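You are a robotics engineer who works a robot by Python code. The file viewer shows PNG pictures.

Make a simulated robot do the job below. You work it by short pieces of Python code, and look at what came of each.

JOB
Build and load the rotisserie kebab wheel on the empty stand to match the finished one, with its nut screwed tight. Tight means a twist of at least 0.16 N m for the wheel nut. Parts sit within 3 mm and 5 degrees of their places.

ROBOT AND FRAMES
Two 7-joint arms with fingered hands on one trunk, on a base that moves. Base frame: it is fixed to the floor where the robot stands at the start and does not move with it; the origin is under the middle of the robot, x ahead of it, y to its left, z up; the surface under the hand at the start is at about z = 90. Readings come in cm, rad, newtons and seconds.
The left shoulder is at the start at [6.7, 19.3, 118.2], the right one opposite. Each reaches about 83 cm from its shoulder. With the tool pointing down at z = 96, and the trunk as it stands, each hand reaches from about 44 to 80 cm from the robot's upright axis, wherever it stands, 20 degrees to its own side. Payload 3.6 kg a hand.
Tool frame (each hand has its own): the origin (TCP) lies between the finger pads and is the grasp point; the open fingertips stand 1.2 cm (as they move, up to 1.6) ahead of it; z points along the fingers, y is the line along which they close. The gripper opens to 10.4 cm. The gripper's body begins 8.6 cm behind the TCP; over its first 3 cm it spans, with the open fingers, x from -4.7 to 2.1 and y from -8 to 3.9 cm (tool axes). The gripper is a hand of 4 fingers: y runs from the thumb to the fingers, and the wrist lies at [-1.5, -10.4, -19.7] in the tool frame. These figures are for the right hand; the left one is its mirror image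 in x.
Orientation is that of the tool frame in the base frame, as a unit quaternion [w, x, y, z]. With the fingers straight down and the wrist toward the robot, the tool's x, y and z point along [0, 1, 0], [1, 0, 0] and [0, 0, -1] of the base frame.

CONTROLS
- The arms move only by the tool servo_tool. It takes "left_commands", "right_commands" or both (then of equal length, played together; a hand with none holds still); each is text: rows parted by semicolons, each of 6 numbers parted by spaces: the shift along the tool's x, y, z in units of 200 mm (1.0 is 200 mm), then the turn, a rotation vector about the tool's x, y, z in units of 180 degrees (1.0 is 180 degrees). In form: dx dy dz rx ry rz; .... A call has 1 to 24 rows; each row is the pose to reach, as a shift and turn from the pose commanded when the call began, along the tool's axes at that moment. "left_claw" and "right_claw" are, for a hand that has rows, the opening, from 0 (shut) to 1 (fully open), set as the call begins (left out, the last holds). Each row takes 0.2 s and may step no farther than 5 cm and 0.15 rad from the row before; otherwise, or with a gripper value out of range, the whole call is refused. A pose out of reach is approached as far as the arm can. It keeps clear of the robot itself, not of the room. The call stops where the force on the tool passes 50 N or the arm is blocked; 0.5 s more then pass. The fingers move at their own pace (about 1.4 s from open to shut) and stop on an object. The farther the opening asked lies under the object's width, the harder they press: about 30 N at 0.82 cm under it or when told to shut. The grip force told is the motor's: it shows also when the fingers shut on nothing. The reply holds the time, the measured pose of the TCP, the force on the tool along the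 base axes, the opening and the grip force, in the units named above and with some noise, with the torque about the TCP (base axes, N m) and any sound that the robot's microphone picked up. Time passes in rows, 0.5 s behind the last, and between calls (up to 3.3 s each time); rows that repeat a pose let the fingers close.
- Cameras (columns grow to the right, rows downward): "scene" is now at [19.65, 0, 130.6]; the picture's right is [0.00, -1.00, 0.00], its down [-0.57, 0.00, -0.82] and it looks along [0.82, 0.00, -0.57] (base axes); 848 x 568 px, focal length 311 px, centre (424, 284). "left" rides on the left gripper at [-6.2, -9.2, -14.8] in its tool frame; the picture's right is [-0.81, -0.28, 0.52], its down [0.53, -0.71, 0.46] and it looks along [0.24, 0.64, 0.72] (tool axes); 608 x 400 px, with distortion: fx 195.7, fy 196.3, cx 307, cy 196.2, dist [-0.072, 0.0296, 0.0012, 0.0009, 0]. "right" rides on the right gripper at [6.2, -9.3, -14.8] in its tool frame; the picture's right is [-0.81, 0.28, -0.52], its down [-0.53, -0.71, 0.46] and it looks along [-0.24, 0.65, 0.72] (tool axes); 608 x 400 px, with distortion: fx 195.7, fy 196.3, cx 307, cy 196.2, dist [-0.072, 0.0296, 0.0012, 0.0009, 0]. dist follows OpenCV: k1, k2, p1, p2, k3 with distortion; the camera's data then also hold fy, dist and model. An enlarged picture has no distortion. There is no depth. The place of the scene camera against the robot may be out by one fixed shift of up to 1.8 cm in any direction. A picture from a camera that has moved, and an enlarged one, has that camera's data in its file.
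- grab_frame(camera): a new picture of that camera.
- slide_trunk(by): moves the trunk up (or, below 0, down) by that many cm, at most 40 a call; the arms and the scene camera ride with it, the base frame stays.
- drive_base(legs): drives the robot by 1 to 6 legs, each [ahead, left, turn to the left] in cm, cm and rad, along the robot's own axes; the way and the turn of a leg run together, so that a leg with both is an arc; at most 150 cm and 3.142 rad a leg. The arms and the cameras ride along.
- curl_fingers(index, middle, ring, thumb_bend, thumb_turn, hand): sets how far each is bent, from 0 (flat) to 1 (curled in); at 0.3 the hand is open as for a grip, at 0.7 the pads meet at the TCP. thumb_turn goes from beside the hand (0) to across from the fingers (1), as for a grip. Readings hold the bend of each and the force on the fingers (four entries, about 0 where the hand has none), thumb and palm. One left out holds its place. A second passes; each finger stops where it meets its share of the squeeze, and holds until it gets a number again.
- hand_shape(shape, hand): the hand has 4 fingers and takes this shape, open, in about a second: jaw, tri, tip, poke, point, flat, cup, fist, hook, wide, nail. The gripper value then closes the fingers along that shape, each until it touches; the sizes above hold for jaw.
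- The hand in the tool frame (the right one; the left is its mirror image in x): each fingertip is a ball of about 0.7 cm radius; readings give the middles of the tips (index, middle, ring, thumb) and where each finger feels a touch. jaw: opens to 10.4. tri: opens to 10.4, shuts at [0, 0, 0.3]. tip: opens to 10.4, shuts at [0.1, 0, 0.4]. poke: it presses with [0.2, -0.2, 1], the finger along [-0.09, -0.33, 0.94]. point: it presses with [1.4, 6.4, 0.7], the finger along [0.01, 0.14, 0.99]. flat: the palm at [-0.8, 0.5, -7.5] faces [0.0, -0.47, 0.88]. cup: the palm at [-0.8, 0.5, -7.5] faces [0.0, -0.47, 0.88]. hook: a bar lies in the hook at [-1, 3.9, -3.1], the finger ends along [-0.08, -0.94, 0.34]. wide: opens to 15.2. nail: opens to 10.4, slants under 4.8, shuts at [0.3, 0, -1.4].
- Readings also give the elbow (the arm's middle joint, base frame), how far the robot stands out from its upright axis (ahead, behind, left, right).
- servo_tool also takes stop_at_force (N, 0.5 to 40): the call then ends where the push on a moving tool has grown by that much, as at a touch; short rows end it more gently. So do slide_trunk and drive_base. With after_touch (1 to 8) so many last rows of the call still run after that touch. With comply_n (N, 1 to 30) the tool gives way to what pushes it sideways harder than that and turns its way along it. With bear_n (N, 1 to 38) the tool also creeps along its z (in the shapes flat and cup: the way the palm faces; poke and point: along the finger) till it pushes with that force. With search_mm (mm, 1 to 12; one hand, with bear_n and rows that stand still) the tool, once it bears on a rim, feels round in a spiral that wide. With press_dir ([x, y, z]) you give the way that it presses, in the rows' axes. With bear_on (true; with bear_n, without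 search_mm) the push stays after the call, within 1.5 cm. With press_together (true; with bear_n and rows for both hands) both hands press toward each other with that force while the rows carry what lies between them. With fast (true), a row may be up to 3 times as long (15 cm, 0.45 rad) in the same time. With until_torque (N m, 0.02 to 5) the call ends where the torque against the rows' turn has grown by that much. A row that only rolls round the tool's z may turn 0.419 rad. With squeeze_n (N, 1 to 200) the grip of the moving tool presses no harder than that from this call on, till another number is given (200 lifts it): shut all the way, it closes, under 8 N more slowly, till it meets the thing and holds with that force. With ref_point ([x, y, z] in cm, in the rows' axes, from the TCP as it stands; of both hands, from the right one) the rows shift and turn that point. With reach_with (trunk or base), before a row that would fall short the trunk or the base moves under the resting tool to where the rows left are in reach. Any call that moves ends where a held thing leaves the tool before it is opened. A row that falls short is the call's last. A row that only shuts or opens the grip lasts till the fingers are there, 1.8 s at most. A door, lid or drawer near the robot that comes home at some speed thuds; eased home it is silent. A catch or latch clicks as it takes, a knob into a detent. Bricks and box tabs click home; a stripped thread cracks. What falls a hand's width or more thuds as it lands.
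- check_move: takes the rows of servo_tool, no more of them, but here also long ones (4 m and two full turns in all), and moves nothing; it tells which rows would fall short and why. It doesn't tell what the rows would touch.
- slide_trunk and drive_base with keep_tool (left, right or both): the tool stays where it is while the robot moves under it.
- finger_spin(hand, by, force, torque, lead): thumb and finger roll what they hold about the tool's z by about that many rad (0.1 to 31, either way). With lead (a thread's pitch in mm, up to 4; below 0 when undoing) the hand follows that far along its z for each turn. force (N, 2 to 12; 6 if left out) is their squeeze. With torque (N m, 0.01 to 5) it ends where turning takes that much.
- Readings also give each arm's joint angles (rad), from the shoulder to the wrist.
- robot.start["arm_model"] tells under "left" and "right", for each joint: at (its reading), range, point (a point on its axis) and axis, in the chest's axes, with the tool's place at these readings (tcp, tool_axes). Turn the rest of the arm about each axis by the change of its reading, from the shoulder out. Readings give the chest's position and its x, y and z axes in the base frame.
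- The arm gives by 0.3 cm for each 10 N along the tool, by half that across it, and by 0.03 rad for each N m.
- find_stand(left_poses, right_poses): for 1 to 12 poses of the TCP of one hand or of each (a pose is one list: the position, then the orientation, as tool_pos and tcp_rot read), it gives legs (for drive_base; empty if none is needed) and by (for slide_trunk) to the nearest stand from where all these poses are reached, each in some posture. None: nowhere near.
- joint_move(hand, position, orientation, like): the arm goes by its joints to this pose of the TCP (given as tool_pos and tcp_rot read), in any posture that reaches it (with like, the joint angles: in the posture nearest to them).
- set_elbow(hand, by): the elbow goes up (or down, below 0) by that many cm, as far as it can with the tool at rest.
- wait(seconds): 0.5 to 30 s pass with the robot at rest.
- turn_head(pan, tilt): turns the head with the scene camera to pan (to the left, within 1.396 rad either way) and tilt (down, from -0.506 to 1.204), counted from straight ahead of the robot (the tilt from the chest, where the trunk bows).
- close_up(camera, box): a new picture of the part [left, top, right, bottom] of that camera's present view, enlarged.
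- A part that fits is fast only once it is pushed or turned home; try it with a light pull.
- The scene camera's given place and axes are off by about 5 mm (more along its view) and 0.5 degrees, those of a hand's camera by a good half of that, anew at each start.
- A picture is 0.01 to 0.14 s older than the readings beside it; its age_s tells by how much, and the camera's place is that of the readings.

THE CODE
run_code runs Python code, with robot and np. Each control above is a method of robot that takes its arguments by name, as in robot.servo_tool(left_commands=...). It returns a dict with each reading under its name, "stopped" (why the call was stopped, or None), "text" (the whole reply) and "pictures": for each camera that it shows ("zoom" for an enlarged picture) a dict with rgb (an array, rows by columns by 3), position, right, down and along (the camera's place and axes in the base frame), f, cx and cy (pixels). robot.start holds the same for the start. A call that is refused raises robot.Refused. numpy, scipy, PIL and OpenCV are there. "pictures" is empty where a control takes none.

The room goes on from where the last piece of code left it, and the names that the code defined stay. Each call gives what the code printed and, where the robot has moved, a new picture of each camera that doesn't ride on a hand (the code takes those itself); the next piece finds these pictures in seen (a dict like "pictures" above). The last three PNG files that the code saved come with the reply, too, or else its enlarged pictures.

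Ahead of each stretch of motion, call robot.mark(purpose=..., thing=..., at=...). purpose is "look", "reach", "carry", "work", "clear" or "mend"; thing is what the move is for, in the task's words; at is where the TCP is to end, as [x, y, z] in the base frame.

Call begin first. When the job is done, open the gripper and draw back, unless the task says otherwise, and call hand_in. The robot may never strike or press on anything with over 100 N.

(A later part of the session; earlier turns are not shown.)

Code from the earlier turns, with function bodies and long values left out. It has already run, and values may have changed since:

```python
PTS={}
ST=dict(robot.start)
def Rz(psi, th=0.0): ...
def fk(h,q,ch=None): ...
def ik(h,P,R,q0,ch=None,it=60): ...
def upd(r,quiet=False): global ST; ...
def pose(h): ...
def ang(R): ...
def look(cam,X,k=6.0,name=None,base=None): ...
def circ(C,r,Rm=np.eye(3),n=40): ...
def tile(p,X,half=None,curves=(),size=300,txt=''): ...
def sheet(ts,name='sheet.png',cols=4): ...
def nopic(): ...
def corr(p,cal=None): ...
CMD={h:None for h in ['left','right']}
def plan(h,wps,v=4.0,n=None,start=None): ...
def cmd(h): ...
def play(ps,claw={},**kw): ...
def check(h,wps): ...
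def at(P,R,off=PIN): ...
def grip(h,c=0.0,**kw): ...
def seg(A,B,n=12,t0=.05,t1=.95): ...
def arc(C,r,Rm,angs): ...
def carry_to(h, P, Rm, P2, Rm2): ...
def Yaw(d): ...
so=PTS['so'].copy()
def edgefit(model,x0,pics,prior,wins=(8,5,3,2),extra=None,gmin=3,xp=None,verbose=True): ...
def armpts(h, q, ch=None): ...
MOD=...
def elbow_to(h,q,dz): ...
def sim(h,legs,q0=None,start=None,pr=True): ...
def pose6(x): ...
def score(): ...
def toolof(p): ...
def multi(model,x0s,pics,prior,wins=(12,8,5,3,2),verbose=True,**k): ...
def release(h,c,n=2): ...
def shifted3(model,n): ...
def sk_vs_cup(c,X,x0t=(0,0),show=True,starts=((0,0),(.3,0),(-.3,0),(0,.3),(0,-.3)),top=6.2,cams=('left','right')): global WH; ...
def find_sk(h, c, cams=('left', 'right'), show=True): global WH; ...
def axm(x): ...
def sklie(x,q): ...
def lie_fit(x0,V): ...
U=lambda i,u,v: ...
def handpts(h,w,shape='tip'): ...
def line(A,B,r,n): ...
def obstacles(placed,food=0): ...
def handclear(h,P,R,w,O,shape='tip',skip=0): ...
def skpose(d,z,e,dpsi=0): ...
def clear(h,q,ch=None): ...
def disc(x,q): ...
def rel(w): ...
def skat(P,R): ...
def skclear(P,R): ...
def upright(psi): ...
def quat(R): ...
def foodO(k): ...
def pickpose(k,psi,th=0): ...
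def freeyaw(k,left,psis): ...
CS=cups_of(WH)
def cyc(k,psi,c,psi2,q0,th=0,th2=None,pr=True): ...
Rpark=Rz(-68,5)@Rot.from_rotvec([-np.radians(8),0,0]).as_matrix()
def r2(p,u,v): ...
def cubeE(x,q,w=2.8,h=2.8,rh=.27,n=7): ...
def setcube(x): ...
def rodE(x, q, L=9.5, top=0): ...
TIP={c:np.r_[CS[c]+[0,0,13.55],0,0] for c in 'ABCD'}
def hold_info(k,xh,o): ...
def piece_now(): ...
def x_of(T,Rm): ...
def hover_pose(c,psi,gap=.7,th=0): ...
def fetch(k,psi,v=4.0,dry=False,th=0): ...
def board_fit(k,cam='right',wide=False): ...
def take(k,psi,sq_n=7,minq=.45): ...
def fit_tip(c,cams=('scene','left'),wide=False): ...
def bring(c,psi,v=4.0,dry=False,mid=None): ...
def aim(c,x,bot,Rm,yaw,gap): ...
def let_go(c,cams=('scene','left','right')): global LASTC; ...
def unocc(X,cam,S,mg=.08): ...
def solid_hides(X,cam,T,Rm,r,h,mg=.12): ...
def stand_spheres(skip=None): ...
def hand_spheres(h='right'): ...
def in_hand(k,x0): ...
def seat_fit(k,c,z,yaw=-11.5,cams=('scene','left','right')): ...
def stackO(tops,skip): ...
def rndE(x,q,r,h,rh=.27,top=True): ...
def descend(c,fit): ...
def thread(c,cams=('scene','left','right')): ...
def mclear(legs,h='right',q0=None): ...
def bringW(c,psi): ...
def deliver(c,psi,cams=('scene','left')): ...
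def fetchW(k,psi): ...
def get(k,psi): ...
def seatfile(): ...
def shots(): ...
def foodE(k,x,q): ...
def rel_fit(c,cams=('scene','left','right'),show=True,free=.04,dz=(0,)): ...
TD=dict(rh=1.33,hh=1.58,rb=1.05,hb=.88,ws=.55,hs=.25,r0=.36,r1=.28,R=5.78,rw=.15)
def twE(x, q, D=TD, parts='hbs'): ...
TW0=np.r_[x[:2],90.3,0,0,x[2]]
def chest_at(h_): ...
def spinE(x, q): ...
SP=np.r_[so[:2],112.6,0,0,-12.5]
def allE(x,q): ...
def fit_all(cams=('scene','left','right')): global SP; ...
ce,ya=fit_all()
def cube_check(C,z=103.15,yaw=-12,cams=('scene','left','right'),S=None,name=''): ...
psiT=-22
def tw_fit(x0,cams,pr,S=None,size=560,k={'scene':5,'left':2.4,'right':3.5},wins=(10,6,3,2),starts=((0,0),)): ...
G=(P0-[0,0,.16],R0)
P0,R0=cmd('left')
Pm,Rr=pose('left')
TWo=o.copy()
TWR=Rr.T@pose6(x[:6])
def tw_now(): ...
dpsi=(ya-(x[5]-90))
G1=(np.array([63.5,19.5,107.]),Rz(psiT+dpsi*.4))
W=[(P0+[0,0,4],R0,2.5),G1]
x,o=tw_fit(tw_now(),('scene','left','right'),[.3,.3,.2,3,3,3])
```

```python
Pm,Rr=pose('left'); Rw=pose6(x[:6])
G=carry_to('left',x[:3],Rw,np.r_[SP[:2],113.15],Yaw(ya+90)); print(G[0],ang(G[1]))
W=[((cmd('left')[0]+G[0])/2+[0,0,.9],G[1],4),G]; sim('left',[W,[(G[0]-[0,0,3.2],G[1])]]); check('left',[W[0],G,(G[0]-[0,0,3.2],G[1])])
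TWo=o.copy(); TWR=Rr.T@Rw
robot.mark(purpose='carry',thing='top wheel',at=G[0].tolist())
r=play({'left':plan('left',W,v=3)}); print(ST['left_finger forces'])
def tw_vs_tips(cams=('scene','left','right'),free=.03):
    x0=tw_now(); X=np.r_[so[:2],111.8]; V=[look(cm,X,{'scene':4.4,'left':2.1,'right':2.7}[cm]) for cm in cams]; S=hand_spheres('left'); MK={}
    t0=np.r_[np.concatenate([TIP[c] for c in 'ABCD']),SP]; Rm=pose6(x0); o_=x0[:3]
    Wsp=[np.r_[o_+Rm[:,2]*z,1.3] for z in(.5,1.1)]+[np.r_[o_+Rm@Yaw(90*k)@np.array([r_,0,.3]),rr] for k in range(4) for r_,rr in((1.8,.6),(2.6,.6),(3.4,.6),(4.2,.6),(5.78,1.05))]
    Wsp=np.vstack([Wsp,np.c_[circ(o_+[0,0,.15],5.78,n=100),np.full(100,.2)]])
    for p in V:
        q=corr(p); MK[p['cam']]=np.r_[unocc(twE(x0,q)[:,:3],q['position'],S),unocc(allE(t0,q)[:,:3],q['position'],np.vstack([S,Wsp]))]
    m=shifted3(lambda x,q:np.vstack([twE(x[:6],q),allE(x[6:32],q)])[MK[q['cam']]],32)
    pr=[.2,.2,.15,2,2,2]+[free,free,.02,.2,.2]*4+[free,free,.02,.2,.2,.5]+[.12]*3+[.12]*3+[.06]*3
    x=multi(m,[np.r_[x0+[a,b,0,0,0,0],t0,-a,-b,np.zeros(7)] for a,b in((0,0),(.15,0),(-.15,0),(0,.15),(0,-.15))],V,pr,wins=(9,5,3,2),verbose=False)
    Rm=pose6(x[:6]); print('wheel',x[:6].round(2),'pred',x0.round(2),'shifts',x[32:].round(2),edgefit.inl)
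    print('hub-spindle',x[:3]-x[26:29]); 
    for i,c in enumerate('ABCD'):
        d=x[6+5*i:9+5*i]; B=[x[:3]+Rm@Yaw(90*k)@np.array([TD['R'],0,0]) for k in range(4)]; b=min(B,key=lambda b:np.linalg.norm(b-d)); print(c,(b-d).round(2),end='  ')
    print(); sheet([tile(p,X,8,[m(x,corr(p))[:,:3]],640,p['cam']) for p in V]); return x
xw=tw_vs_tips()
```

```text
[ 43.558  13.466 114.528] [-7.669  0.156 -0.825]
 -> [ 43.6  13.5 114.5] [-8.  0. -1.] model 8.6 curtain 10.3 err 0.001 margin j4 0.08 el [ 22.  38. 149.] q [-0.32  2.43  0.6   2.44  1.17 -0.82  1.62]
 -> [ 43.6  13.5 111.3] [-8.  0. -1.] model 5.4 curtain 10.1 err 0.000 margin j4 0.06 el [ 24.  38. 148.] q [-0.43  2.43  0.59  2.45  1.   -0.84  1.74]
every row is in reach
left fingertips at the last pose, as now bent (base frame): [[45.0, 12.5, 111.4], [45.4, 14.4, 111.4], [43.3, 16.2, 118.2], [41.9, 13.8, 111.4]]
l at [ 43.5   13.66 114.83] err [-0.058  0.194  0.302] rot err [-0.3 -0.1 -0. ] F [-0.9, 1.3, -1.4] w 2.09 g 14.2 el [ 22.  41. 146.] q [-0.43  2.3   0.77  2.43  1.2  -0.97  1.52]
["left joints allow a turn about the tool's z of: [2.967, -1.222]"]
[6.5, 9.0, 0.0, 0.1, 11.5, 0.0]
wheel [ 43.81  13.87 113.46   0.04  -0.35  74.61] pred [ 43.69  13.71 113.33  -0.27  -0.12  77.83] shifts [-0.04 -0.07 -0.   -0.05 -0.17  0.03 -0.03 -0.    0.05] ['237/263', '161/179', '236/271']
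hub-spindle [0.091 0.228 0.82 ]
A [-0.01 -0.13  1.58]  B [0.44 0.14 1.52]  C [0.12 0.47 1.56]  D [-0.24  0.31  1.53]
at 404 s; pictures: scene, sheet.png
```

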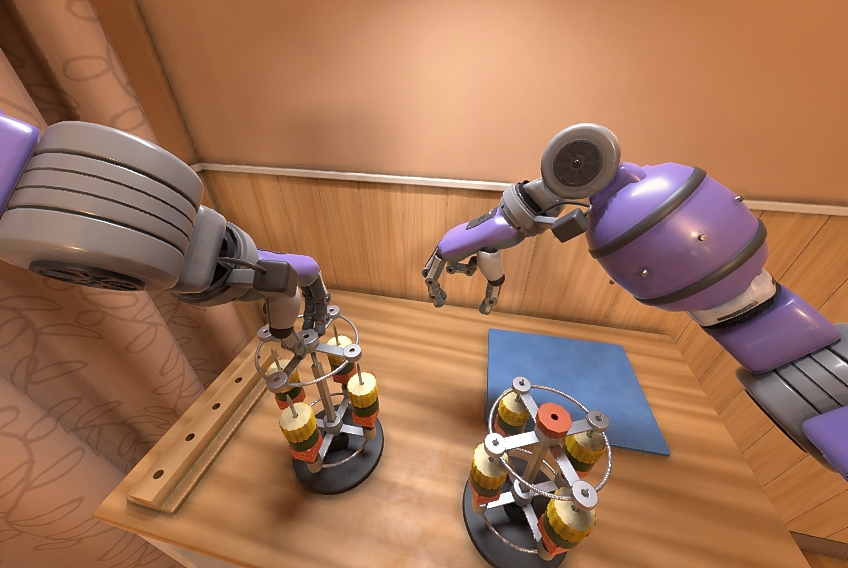

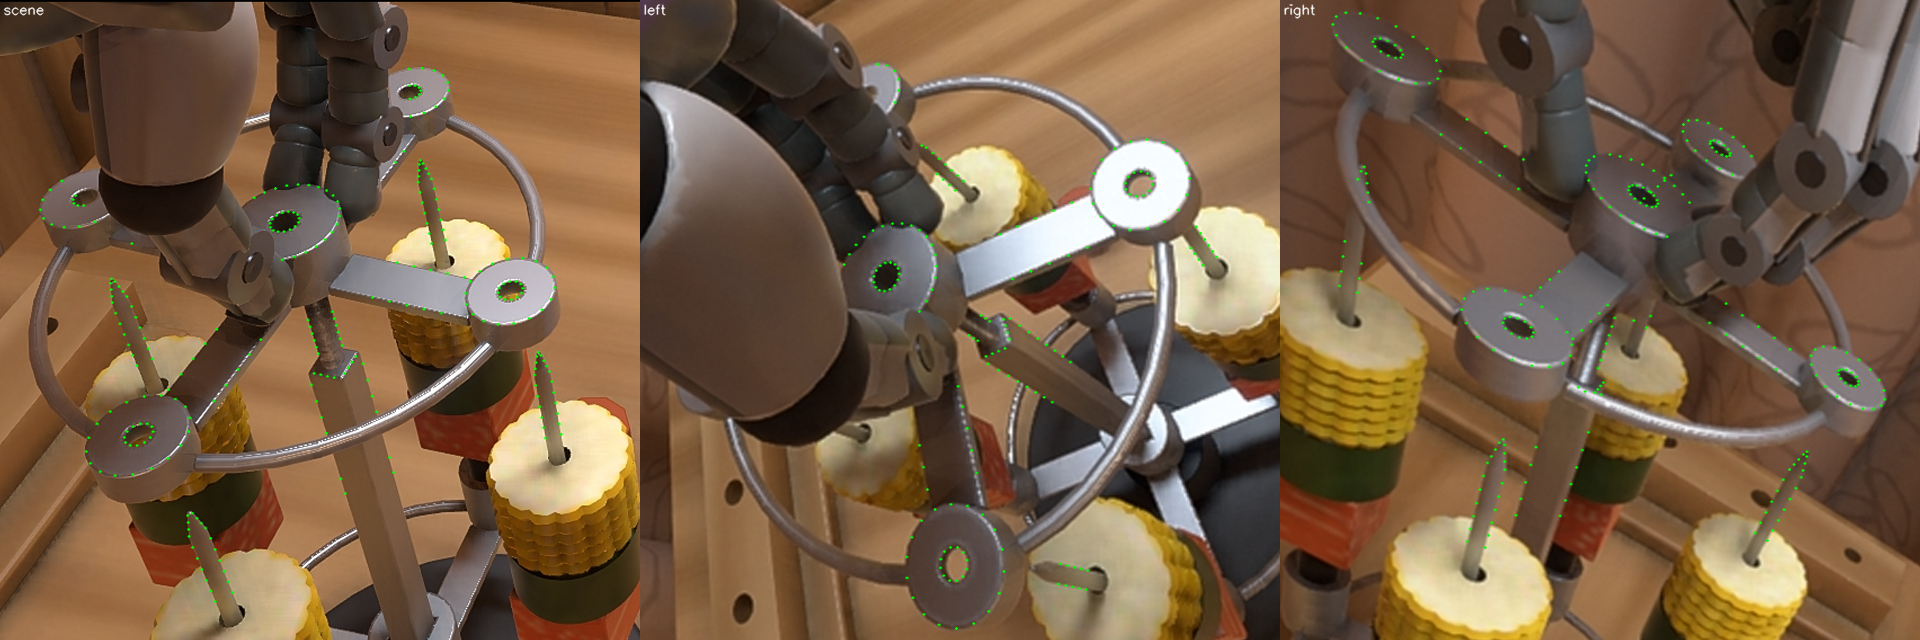

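```python
def tw_keep(x):
    global TWo,TWR
    P,R=pose('left'); TWo=R.T@(x[:3]-P); TWR=R.T@pose6(x[:6])
def tw_goal(x,gap):
    Pm,Rr=pose('left'); Pc,Rc=cmd('left'); Dm=Yaw(ya+90)@pose6(x[:6]).T; want=x[26:29]+[0,0,gap]+Dm@(Pm-x[:3]); return (Pc+want-Pm,Dm@Rc)
tw_keep(xw); G=tw_goal(xw,.25)
r=play({'left':plan('left',[G],v=.7)}); print(ST['left_finger forces'],ST['left_fingertips'])
xw=tw_vs_tips()
```

```text
l at [ 43.52  13.42 114.22] err [0.032 0.198 0.26 ] rot err [-0.3 -0.2 -0.2] F [0.0, 0.8, -1.1] w 2.05 g 13.8 el [ 23.  40. 146.] q [-0.45  2.33  0.77  2.44  1.18 -1.    1.61]
["left joints allow a turn about the tool's z of: [2.967, -1.047]"]
[6.5, 8.6, 0.0, 0.0, 11.4, 0.0] [[-0.81, 1.6, 0.27], [0.77, 1.76, 0.32], [2.49, -0.43, -6.63], [0.12, -1.62, 0.2]]
wheel [ 43.66  13.62 112.84  -0.04  -0.56  77.89] pred [ 43.82  13.64 112.85  -0.03  -0.09  77.69] shifts [-0.02  0.01 -0.2  -0.06 -0.17  0.01 -0.03  0.01  0.01] ['213/244', '162/172', '227/251']
hub-spindle [-0.07  -0.026  0.199]
A [-0.08 -0.06  0.99]  B [-0.04 -0.04  0.89]  C [-0.12 -0.1   0.92]  D [-0.08 -0.02  0.91]
at 406 s; pictures: scene, sheet.png
```

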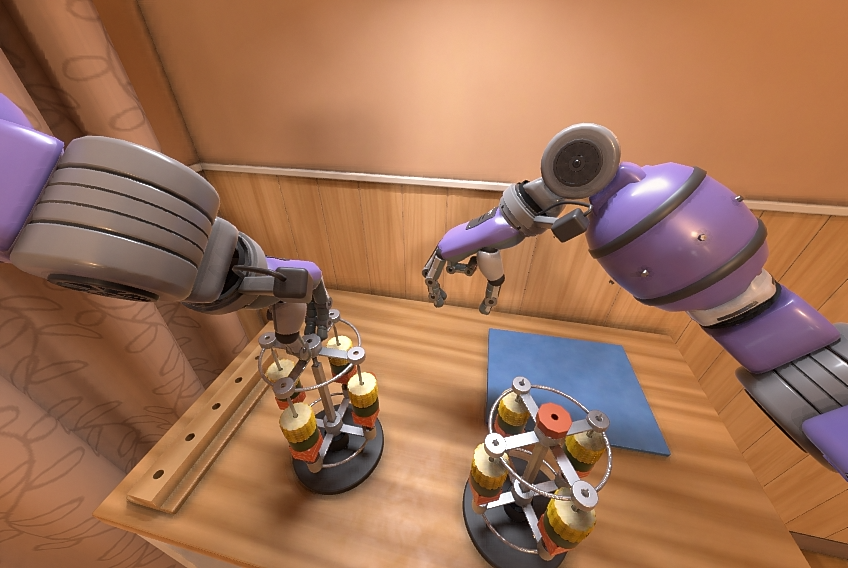

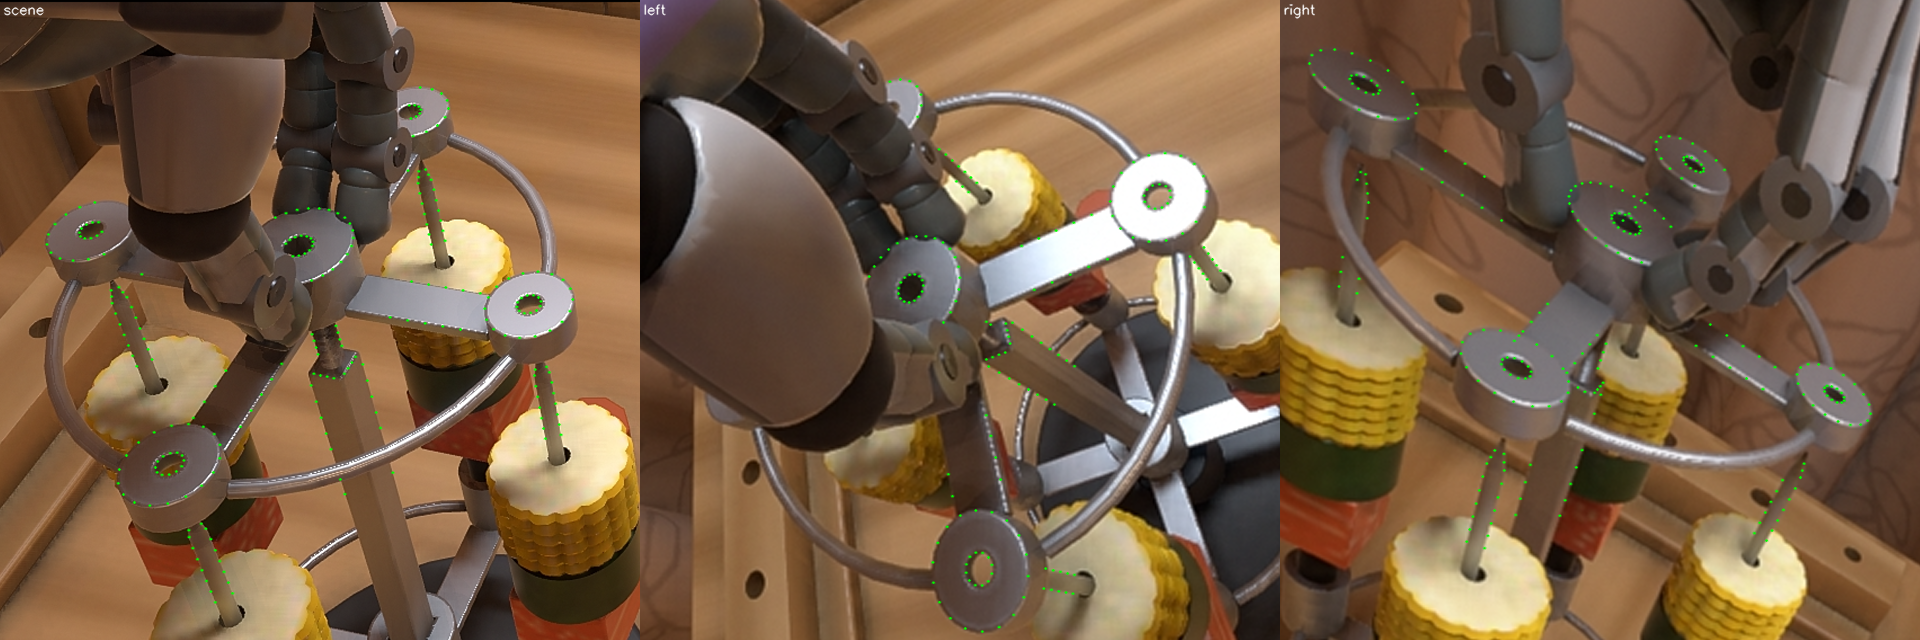

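```python
tw_keep(xw); P0,R0=cmd('left'); P1=P0+[.06,.03,0]; z0=pose('left')[0][2]
robot.mark(purpose='work',thing='top wheel',at=(P1-[0,0,2.7]).tolist())
r=play({'left':[(P1-[0,0,d_],R0) for d_ in(.1,.25,.45,.7,1.0,1.3,1.6,1.9,2.2,2.45,2.65,2.8)]},stop_at_force=3)
print('down',z0-pose('left')[0][2],ST['left_finger forces'],ST['left_moment'])
xw=tw_vs_tips(free=.1)
```

```text
STOPPED: stopped in row 12 (left hand): the force on the tool changed by as much as was asked; the commanded pose now lies on the row's line, as far along as the tool got
l at [ 43.49  13.34 111.55] err [-0.058  0.088  0.39 ] rot err [-0.2 -0.3 -0.2] F [-0.3, -0.8, -0.1] w 2.13 g 13.9 el [ 25.  40. 144.] q [-0.53  2.35  0.75  2.45  1.05 -1.    1.69]
["left joints allow a turn about the tool's z of: [0.698, -1.047]", "stopped in row 12 (left hand): the force on the tool changed by as much as was asked; the commanded pose now lies on the row's line, as far along as the tool got"]
down 2.6700000000000017 [7.3, 8.5, 0.1, 0.0, 11.9, 0.0] [0.0, -0.02, -0.02]
wheel [ 43.73  13.6  110.17   0.26  -0.07  79.67] pred [ 43.63  13.54 110.17   0.04  -0.64  77.89] shifts [ 0.   -0.09 -0.02 -0.01 -0.2   0.01  0.01 -0.03  0.04] ['169/207', '140/167', '220/268']
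hub-spindle [-0.008 -0.067 -2.475]
A [ 0.06  0.07 -1.74]  B [-0.1  -0.04 -1.76]  C [-0.06 -0.16 -1.69]  D [ 0.11 -0.   -1.77]
at 409 s; pictures: scene, sheet.png
```

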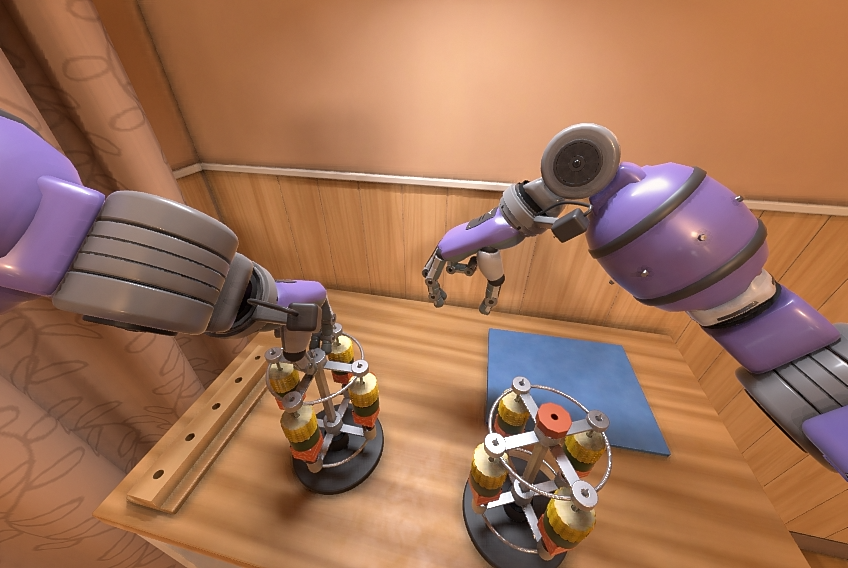

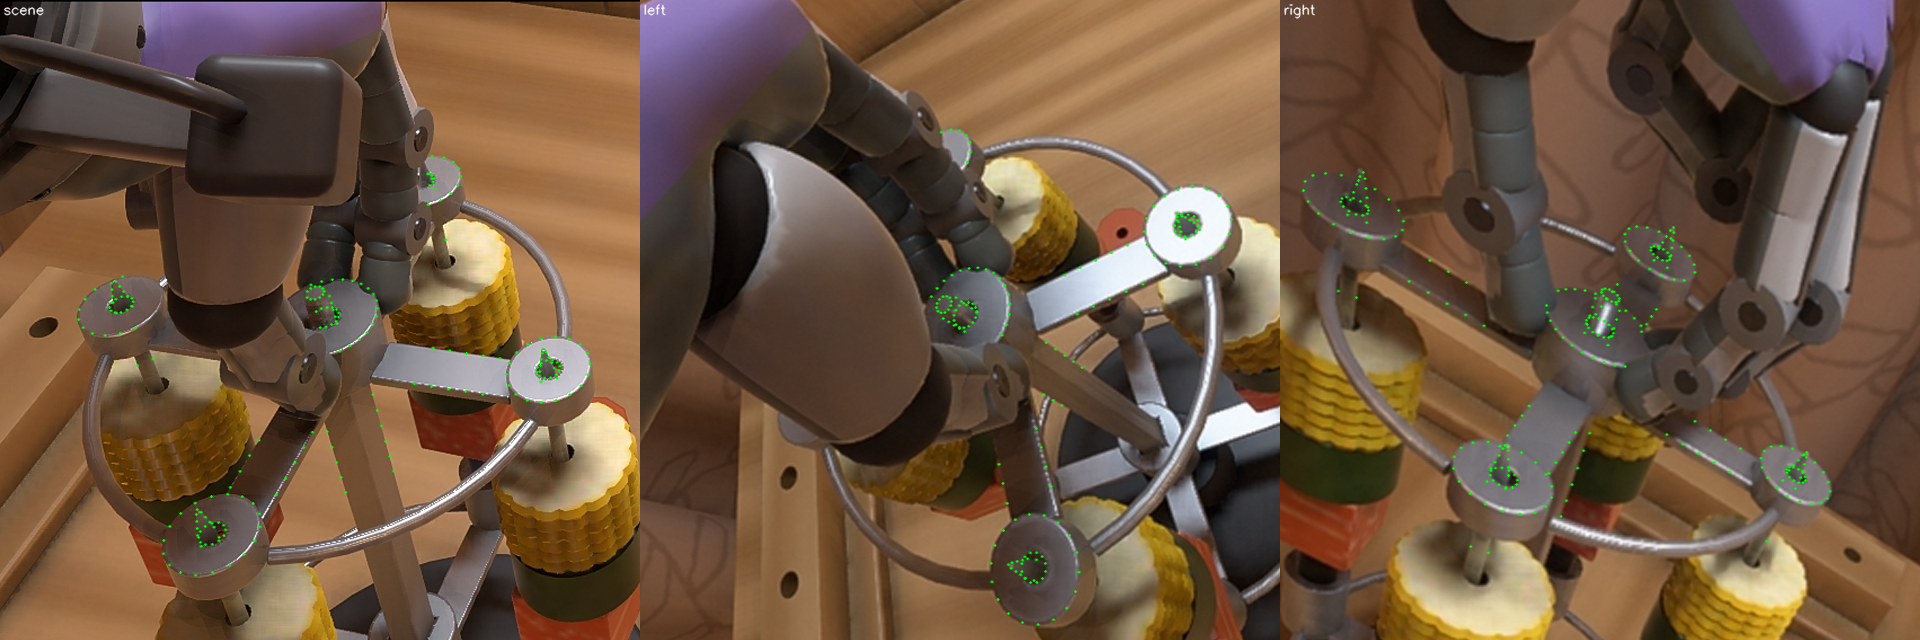

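```python
P0,R0=cmd('left'); Gpark=(np.array([56.5,27.5,116]),Rpark)
WL=[(P0+[0,0,4.5],R0,2),Gpark]; sim('left',[WL])
robot.mark(purpose='clear',thing='top wheel',at=Gpark[0].tolist())
release('left',3.9/10.4,n=2)
r=play({'left':plan('left',WL,v=3.4)})
def nutE(x,q,R=None,h=None):
    # x: middle of the top, rx, ry, yaw of a corner
    R=R or ND['R']; h=h or ND['h']; Rm=pose6(x[:6]); o=x[:3]; dz=-Rm[:,2]*h
    c=[o+Rm@Yaw(36*i)@np.array([R,0,0]) for i in range(10)]; v=q['position']-nutE.o; v/=np.linalg.norm(v)
    vis=[v@(Yaw(nutE.yaw+36*i+18)[:,0])>.08 for i in range(10)]; E=[arc(o,.325,Rm,np.arange(0,360,20))]
    for i in range(10):
        E.append(seg(c[i],c[(i+1)%10],4,.15,.85))
        if vis[i]: E.append(seg(c[i]+dz,c[(i+1)%10]+dz,4,.15,.85))
        if vis[i]!=vis[i-1]: E.append(seg(c[i],c[i]+dz,5,.15,.85))
    return np.vstack(E)
ND=dict(R=1.68,h=1.66); N0=PTS['nut'].copy()
V=[look('left',N0-[0,0,.8],6),look('right',N0-[0,0,.8],6)]; best=None
for yw in range(0,36,6):
    nutE.o=N0; nutE.yaw=yw; m=shifted3(lambda x,q:nutE(np.r_[x[:3],0,0,x[3]],q,x[4],x[5]),6)
    x=edgefit(m,np.r_[N0,yw,1.68,1.66,np.zeros(9)],V,[.1,.1,.05,6,.1,.1]+[.1]*6+[.03]*3,verbose=False); s=score()/sum(int(t.split('/')[1]) for t in edgefit.inl)
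    if best is None or s>best[0]: best=(s,x,yw)
s,x,nutE.yaw=best; print(s,x.round(3)); ND.update(R=x[4],h=x[5]); NUT=np.r_[x[:3],0,0,x[3]]
Z=look('left',SP[:3]-[0,0,.5],6); Z2=look('scene',SP[:3]-[0,0,.5],6)
sheet([tile(p,N0-[0,0,.8],3,[m(x,corr(p))[:,:3]],450) for p in V]+[tile(p,SP[:3]-[0,0,.5],1.6,[],450) for p in(Z,Z2)])
```

```text
-> [ 56.5  27.5 116. ] [-69.   5.  -8.] model 6.2 curtain 2.8 err 0.001 margin j4 0.06 el [ 23.  45. 136.] q [-0.86  2.07  1.02  1.45  2.47 -0.99 -1.15]
l at [ 43.49  13.34 111.54] err [ 0.    0.   -0.01] rot err [0. 0. 0.] F [-0.3, -0.4, -0.2] w 4.03 g 0.0 el [ 25.  40. 144.] q [-0.53  2.35  0.75  2.45  1.05 -1.    1.69]
["left joints allow a turn about the tool's z of: [0.698, -1.047]"]
l at [ 56.44  27.44 115.93] err [-0.06 -0.06 -0.07] rot err [-0.1  0.3 -0. ] F [-0.5, 0.1, -0.2] w 4.03 g 0.0 el [ 23.  45. 135.] q [-0.86  2.07  1.02  1.44  2.47 -0.99 -1.15]
["left joints allow a turn about the tool's z of: [1.396, -0.698]"]
0.877906976744186 [55.84  10.641 91.949 19.051  1.593  1.642  0.02  -0.026  0.015 -0.028 -0.059 -0.041  0.     0.     0.   ]
at 414 s; pictures: scene, sheet.png
```

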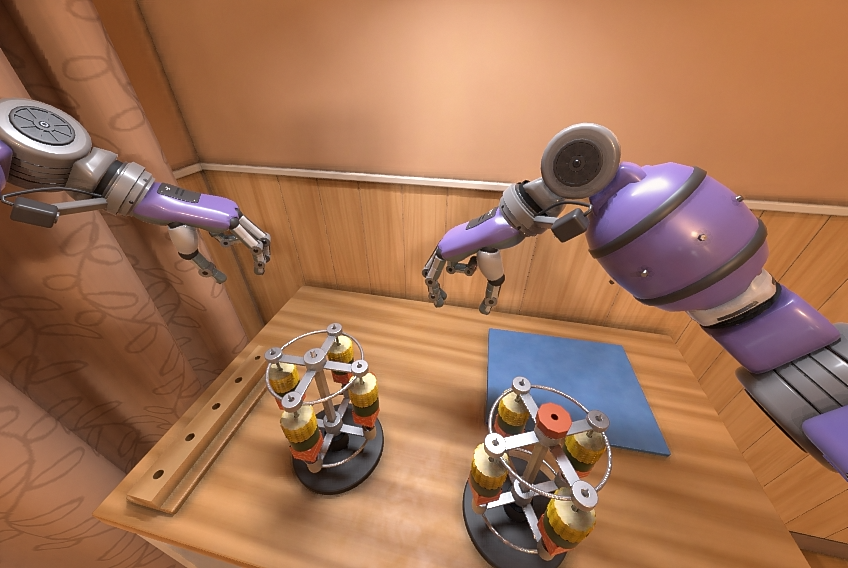

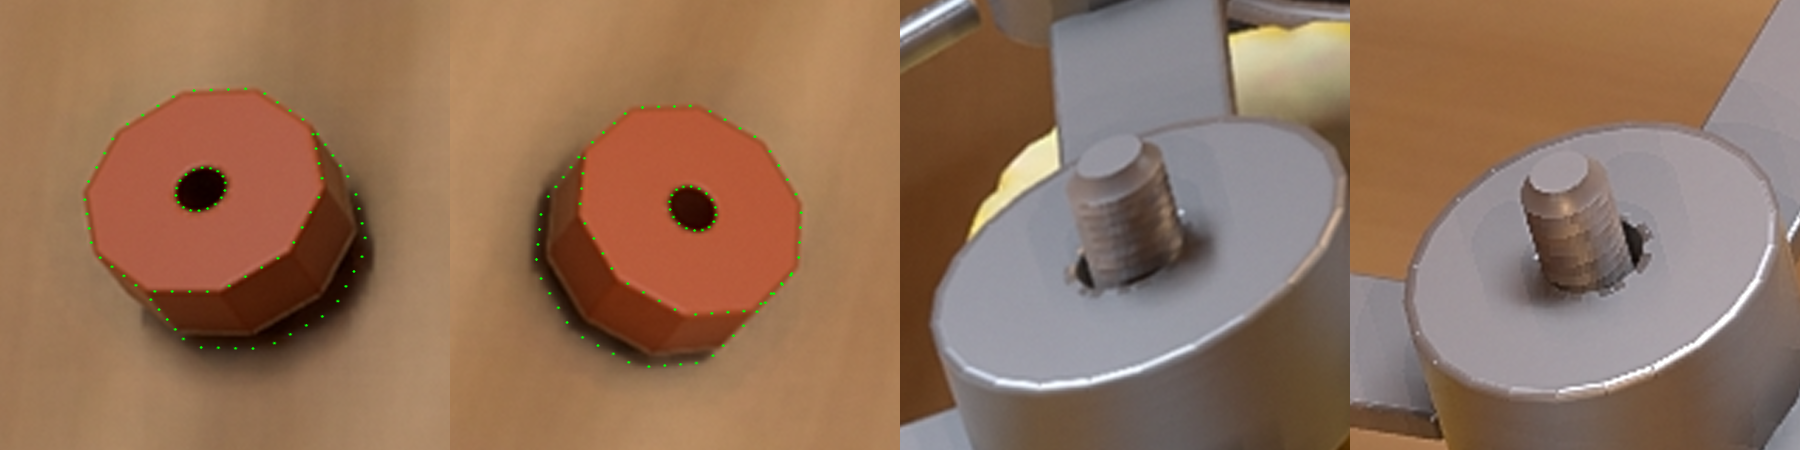

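```python
ND['h']=1.3
def standO():
    O=[stackO(107.85,None),np.c_[circ(np.r_[so[:2],110.35],5.78,n=80),np.full(80,.2)],np.c_[circ(np.r_[so[:2],96.1],5.78,n=80),np.full(80,.2)],np.c_[circ(np.r_[so[:2],91],7.2,n=60),np.full(60,.3)]]
    for c in 'ABCD': O+=[np.c_[circ(np.r_[CS[c][:2],z],1.05,n=12),np.zeros(12)] for z in(111.1,110.2,98.3,96.5)]+[line(np.r_[so[:2],110.3],np.r_[CS[c][:2],110.3],.35,10)]
    return np.vstack(O)
SO=standO()
def rclear(legs,q0=None,w=4.3):
    q=np.array(ST['right_joint angles'] if q0 is None else q0); st=cmd('right')
    for W in legs:
        ps=plan('right',W,v=2,start=st); st=ps[-1]; out=[]
        for P,R in ps:
            q,e,_=ik('right',P,R,q,None,20); S=armpts('right',q); out.append([(np.linalg.norm(S[:,None,:3]-MOD[None],axis=2)-S[:,3:]).min(),(np.linalg.norm(S[:,None,:3]-SO[None,:,:3],axis=2)-S[:,3:]-SO[None,:,3]).min(),handclear('right',P,R,w,SO,'tip')[0],-e])
        print(st[0].round(1),'model %.1f arm-stand %.1f hand-stand %.1f err %.3f'%tuple(np.min(out,0)),fk('right',q)[2][3].round(),q.round(2))
    return q
for psi in(73,109):
  Gn=at(NUT[:3]-[0,0,.6],Rz(psi)); Gh=(np.r_[SP[:2],114.6],Rz(80))
  for dz in(0,8,14):
    q0=elbow_to('right',ST['right_joint angles'],dz); print(psi,'elbow',fk('right',q0)[2][3].round())
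    rclear([[(Gn[0]+[1.5,-3,14],Gn[1],5),(Gn[0]+[0,0,4],Gn[1],1),Gn],[(Gn[0]+[1,-.5,22],Gn[1],4),(Gh[0]+[3,-.7,1.5],Gh[1],1.5),Gh],[(Gh[0]-[0,0,1.4],Rz(0))]],q0)
nopic()
```

```text
73 elbow [ 33. -34. 119.]
[55.8 10.6 91.7] model -4.2 arm-stand 1.9 hand-stand 2.8 err -0.001 [ 33. -20. 112.] [ 1.16  0.1  -1.06  1.14  1.11 -1.05 -0.5 ]
[ 43.7  13.6 114.6] model -4.2 arm-stand 2.0 hand-stand 2.4 err -0.001 [ 37. -21. 119.] [ 1.42  0.12 -0.97  1.76  1.24 -1.51  0.03]
[ 43.7  13.6 113.2] model 0.1 arm-stand 7.2 hand-stand 1.6 err -0.001 [ 38. -15. 124.] [ 1.62 -0.05 -1.3   1.85  0.79 -1.99  1.6 ]
73 elbow [ 32. -38. 127.]
[55.8 10.6 91.7] model -0.9 arm-stand 1.9 hand-stand 2.8 err -0.001 [ 36. -22. 117.] [ 1.38  0.17 -1.47  1.14  1.43 -0.82 -0.41]
[ 43.7  13.6 114.6] model -0.9 arm-stand 2.0 hand-stand 2.4 err -0.001 [ 38. -25. 128.] [ 1.75  0.26 -1.35  1.76  1.5  -1.14  0.1 ]
[ 43.7  13.6 113.2] model 11.0 arm-stand 7.2 hand-stand 1.6 err -0.001 [ 39. -16. 131.] [ 1.85 -0.   -1.5   1.85  1.02 -1.79  1.77]
73 elbow [ 32. -39. 133.]
[55.8 10.6 91.7] model 1.4 arm-stand 1.9 hand-stand 2.8 err -0.001 [ 38. -22. 121.] [ 1.55  0.16 -1.78  1.14  1.7  -0.63 -0.41]
[ 43.7  13.6 114.6] model 1.7 arm-stand 2.0 hand-stand 2.4 err -0.001 [ 37. -25. 136.] [ 2.03  0.28 -1.68  1.76  1.74 -0.85  0.09]
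[ 43.7  13.6 113.2] model 16.3 arm-stand 7.2 hand-stand 1.6 err -0.001 [ 36. -15. 142.] [ 2.26 -0.04 -1.83  1.85  1.32 -1.38  1.94]
109 elbow [ 33. -34. 119.]
[55.8 10.6 91.7] model -2.1 arm-stand 2.3 hand-stand 1.7 err -0.001 [ 36. -12. 117.] [ 1.34 -0.16 -1.    0.48  1.47 -1.33 -1.47]
[ 43.7  13.6 114.6] model -2.0 arm-stand 2.4 hand-stand 1.8 err -0.001 [ 37. -21. 120.] [ 1.45  0.14 -1.    1.76  1.26 -1.48  0.04]
[ 43.7  13.6 113.2] model 0.9 arm-stand 7.2 hand-stand 1.6 err -0.001 [ 38. -15. 124.] [ 1.62 -0.05 -1.3   1.85  0.79 -1.99  1.6 ]
109 elbow [ 32. -38. 127.]
[55.8 10.6 91.7] model -0.2 arm-stand 2.3 hand-stand 1.7 err -0.001 [ 36. -12. 118.] [ 1.42 -0.13 -1.34  0.48  1.81 -1.24 -1.47]
[ 43.7  13.6 114.6] model 0.1 arm-stand 2.4 hand-stand 1.8 err -0.001 [ 38. -25. 129.] [ 1.79  0.27 -1.4   1.76  1.54 -1.1   0.11]
[ 43.7  13.6 113.2] model 12.0 arm-stand 7.2 hand-stand 1.6 err -0.001 [ 38. -16. 133.] [ 1.91 -0.   -1.54  1.85  1.06 -1.73  1.8 ]
109 elbow [ 32. -39. 133.]
[55.8 10.6 91.7] model 0.9 arm-stand 2.3 hand-stand 1.7 err -0.001 [ 37. -13. 119.] [ 1.48 -0.12 -1.58  0.48  2.06 -1.19 -1.5 ]
[ 43.7  13.6 114.6] model 1.0 arm-stand 2.4 hand-stand 1.8 err -0.001 [ 37. -25. 137.] [ 2.08  0.27 -1.73  1.76  1.78 -0.8   0.07]
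[ 43.7  13.6 113.2] model 16.9 arm-stand 7.2 hand-stand 1.6 err -0.001 [ 34. -14. 144.] [ 2.34 -0.07 -1.9   1.85  1.38 -1.29  1.96]
at 414 s; pictures: none.png
```

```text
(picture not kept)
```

```python
Gn=at(NUT[:3]-[0,0,.6],Rz(73))
for dz in(18,22,26):
    q0=elbow_to('right',ST['right_joint angles'],dz); print('elbow',fk('right',q0)[2][3].round(),q0.round(2))
    rclear([[(Gn[0]+[1.5,-3,14],Gn[1])],[(Gn[0]+[0,0,4],Gn[1],1),Gn],[(Gn[0]+[1,-.5,22],Gn[1],4),(Gh[0]+[3,-.7,1.5],Gh[1],1.5),Gh],[(Gh[0]-[0,0,1.4],Rz(0))]],q0)
for psi in(-107,-143):
    G=at(NUT[:3]-[0,0,.6],Rz(psi)); q=sim('left',[[(G[0]+[2,3,15],G[1],4),G]]); S=armpts('left',q); print((np.linalg.norm(S[:,None,:3]-SO[None,:,:3],axis=2)-S[:,3:]-SO[None,:,3]).min())
nopic()
```

```text
elbow [ 31. -38. 137.] [ 2.15  0.72 -1.91  1.76  2.02 -0.8  -0.34]
[ 57.3   7.6 105.7] model 12.5 arm-stand 7.2 hand-stand 5.9 err -0.001 [ 38. -25. 132.] [ 1.91  0.27 -1.89  1.31  2.01 -0.71 -0.41]
[55.8 10.6 91.7] model 2.7 arm-stand 1.9 hand-stand 2.8 err -0.001 [ 38. -21. 124.] [ 1.66  0.13 -1.98  1.14  1.92 -0.52 -0.46]
[ 43.7  13.6 114.6] model 3.0 arm-stand 2.0 hand-stand 2.4 err -0.001 [ 36. -24. 141.] [ 2.22  0.24 -1.9   1.76  1.95 -0.65  0.01]
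[ 43.7  13.6 113.2] model 18.3 arm-stand 7.2 hand-stand 1.6 err -0.001 [ 27. -10. 151.] [ 2.68 -0.24 -2.16  1.85  1.65 -0.89  1.98]
elbow [ 31. -36. 141.] [ 2.32  0.66 -2.16  1.76  2.23 -0.67 -0.46]
[ 57.3   7.6 105.7] model 12.5 arm-stand 7.2 hand-stand 5.9 err -0.001 [ 38. -24. 135.] [ 2.02  0.22 -2.08  1.31  2.25 -0.61 -0.52]
[55.8 10.6 91.7] model 3.9 arm-stand 1.9 hand-stand 2.8 err -0.001 [ 39. -19. 126.] [ 1.74  0.08 -2.15  1.14  2.18 -0.42 -0.57]
[ 43.7  13.6 114.6] model 4.2 arm-stand 2.0 hand-stand 2.4 err -0.001 [ 34. -22. 145.] [ 2.38  0.17 -2.09  1.76  2.24 -0.49 -0.17]
[ 43.7  13.6 113.2] model 18.3 arm-stand 7.2 hand-stand 1.6 err -0.001 [ 22.  -6. 153.] [ 2.87 -0.38 -2.3   1.85  1.88 -0.64  1.91]
elbow [ 30. -34. 145.] [ 2.48  0.55 -2.4   1.76  2.57 -0.54 -0.7 ]
[ 57.3   7.6 105.7] model 12.5 arm-stand 7.2 hand-stand 5.9 err -0.001 [ 37. -22. 138.] [ 2.13  0.14 -2.28  1.31  2.6  -0.52 -0.72]
[55.8 10.6 91.7] model 5.0 arm-stand 1.9 hand-stand 2.8 err -0.001 [ 39. -18. 128.] [ 1.83  0.02 -2.33  1.14  2.55 -0.34 -0.78]
[ 43.7  13.6 114.6] model 5.3 arm-stand 2.0 hand-stand 2.4 err -0.001 [ 32. -20. 148.] [ 2.52  0.08 -2.24  1.76  2.65 -0.38 -0.47]
[ 43.7  13.6 113.2] model 18.3 arm-stand 7.7 hand-stand 1.6 err -0.266 [ 21.  -6. 154.] [ 2.95 -0.38 -2.55  1.78  2.84 -0.39  0.91]
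 -> [55.8 10.6 91.7] [-107.   -0.   -0.] model 3.0 curtain 3.0 err 0.226 margin j1 0.02 el [ 34.  35. 133.] q [-1.13  2.55  0.72  1.46  2.77 -0.72 -1.81]
-2.1803546382202765
 -> [55.8 10.6 91.7] [-143.   -0.   -0.] model 0.9 curtain 2.9 err 0.363 margin j1 0.02 el [ 34.  35. 133.] q [-1.13  2.55  0.8   1.45  2.55 -1.03 -2.16]
-2.5361246312718952
at 414 s; pictures: none.png
```

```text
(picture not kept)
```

```python
robot.mark(purpose='reach',thing='wheel nut',at=Gn[0].tolist())
r=upd(robot.set_elbow(hand='right',by=23)); print(r.get('stopped'),ST['right_elbow'],ST['right_joint angles'])
r=upd(robot.hand_shape(shape='tip',hand='right'))
W=[(Gn[0]+[1.2,-2.5,15],Gn[1],5),(Gn[0]+[0,0,5.5],Gn[1])]
q=rclear([W,[Gn]],w=8)
S=armpts('right',q); mc=(np.linalg.norm(S[:,None,:3]-MOD[None],axis=2)-S[:,3:]).min()
if mc>3.3:
    r=play({'right':plan('right',W,v=3.2)},claw={'right':4.4/10.4})
    rclear([[Gn]])
def nut_fit(x0,cams,pr,S,k={'scene':6,'left':5,'right':4},extra=None):
    nutE.o=x0[:3].copy(); nutE.yaw=x0[5]; V=[look(cm,x0[:3]-[0,0,.7],k[cm]) for cm in cams]; MK={}
    for p in V: q=corr(p); MK[p['cam']]=unocc(nutE(x0,q)[:,:3],q['position'],S)
    for v in MK.values():
        if v.sum()<3: v[:3]=True
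    m=shifted3(lambda x,q:nutE(x[:6],q)[MK[q['cam']]],6)
    x=multi(m,[np.r_[x0,0,0,0,a,b,0,0,0,0] for a,b in((0,0),(.2,0),(-.2,0),(0,.2),(0,-.2))],V,list(pr)+[.06]*3+[.15]*3+[.06]*3,wins=(10,6,3,2),verbose=False)
    P,R=toolof(V[list(cams).index('right')]); o=R.T@(x[:3]+x[9:12]-P)
    print('nut',x[:6].round(2),'shifts',x[6:].round(2),edgefit.inl,'in tool',o)
    sheet([tile(p,x[:3]-[0,0,.7],4,[m(x,corr(p))[:,:3]],480,p['cam']) for p in V]); return x,o
x,o=nut_fit(NUT,('left','right'),[.1,.1,.03,.05,.05,2],hand_spheres('right'))
```

```text
None [30.68, -35.74, 141.76] [2.353, 0.632, -2.218, 1.758, 2.3, -0.635, -0.511]
[55.8 10.6 97.2] model 8.0 arm-stand 3.0 hand-stand 2.8 err -0.001 [ 39. -20. 131.] [ 1.9   0.1  -2.2   1.25  2.27 -0.43 -0.54]
[55.8 10.6 91.7] model 4.1 arm-stand 1.9 hand-stand 2.8 err -0.001 [ 39. -19. 126.] [ 1.76  0.07 -2.19  1.14  2.26 -0.4  -0.61]
r at [55.72 10.57 97.1 ] err [-0.12  -0.071 -0.119] rot err [-0.1  0.1 -0.1] F [0.4, 0.3, -0.4] w 4.33 g 0.1 el [ 39. -20. 129.] q [ 1.85  0.13 -2.1   1.25  2.11 -0.49 -0.45]
["right joints allow a turn about the tool's z of: [0.175, -0.698]"]
[55.8 10.6 91.7] model 3.5 arm-stand 1.9 hand-stand 2.8 err -0.001 [ 38. -20. 125.] [ 1.72  0.1  -2.1   1.14  2.1  -0.45 -0.54]
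nut [55.85 10.59 91.94  0.    0.   19.77] shifts [ 0.02 -0.01 -0.   -0.1   0.17 -0.09  0.    0.    0.  ] ['83/86', '71/75'] in tool [0.076 0.058 5.312]
at 420 s; pictures: scene, sheet.png
```

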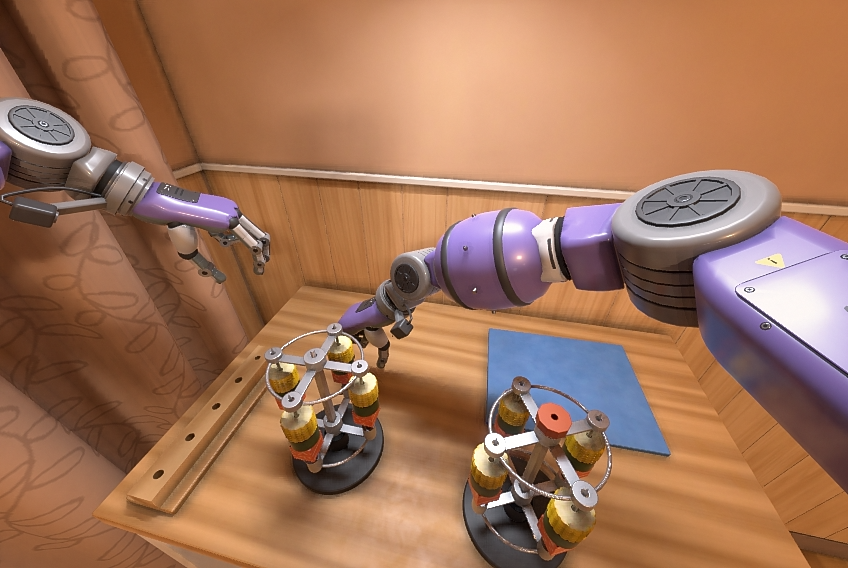

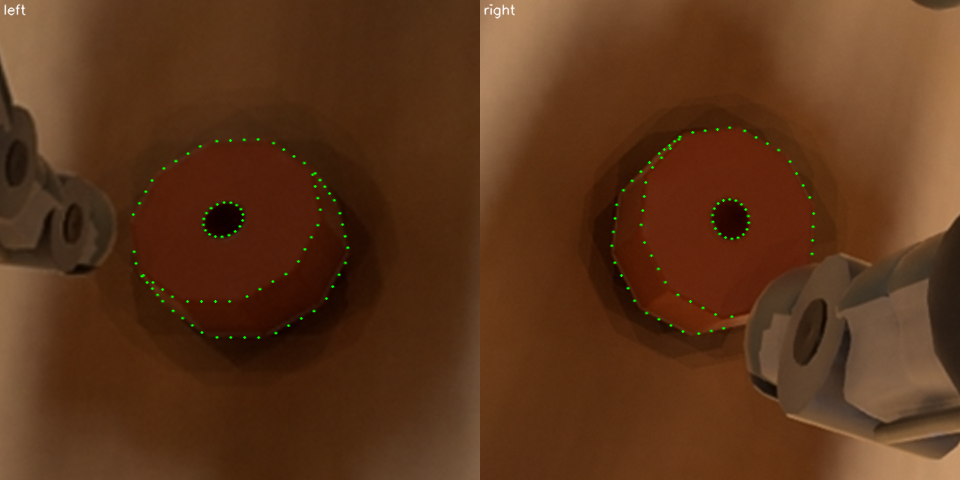

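```python
P0,R0=cmd('right'); G=(P0+R0@(o-np.array([.03,0,-.27])),Yaw(x[5]-19.05)@R0)
robot.mark(purpose='reach',thing='wheel nut',at=G[0].tolist())
r=play({'right':plan('right',[G],v=1.6)},stop_at_force=4)
S=armpts('right',ST['right_joint angles']); print('model',(np.linalg.norm(S[:,None,:3]-MOD[None],axis=2)-S[:,3:]).min())
x,o=nut_fit(NUT,('left','right'),[.1,.1,.03,.05,.05,2],hand_spheres('right')); print(ST['right_fingertips'])
if abs(o[2]+.27)<.2 and abs(o[0]-.03)<.15:
    grip('right',2.0/10.4,squeeze_n=8)
    x,o=nut_fit(x[:6],('left','right'),[.2,.2,.05,2,2,4],hand_spheres('right'))
```

```text
r at [55.74 10.58 91.78] err [-0.072 -0.13   0.143] rot err [-0.  -0.3  0.2] F [-0.3, -0.1, 0.3] w 4.33 g 0.0 el [ 39. -20. 125.] q [ 1.73  0.1  -2.1   1.15  2.11 -0.45 -0.55]
["right joints allow a turn about the tool's z of: [0.175, -0.524]"]
model 3.5045579159716738
nut [55.83 10.63 91.95  0.   -0.   19.7 ] shifts [ 0.03 -0.03  0.02  0.02  0.18 -0.13  0.    0.    0.  ] ['50/59', '52/67'] in tool [-0.014  0.068 -0.103]
[[-0.03, 2.91, 0.38], [-0.91, -0.39, -4.73], [-2.54, -0.62, -5.52], [0.0, -3.04, 0.29]]
r at [55.74 10.59 91.8 ] err [-0.072 -0.12   0.163] rot err [-0.  -0.3  0.2] F [0.5, -0.6, -0.5] w 2.72 g 8.0 el [ 39. -20. 125.] q [ 1.73  0.1  -2.1   1.15  2.11 -0.45 -0.55]
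["right joints allow a turn about the tool's z of: [0.175, -0.524]"]
tips [[0.02, 2.04, 0.34], [-0.9, -0.38, -5.26], [-2.49, -0.7, -6.14], [-0.01, -2.15, 0.33]] ff [7.8, 0.0, 0.0, 0.1, 7.9, 0.1]
nut [55.82 10.54 91.95  1.74 -0.32 20.6 ] shifts [ 0.03 -0.04  0.02  0.01  0.17 -0.08  0.    0.    0.  ] ['53/58', '51/59'] in tool [-0.02  -0.04  -0.135]
at 424 s; pictures: scene, sheet.png
```

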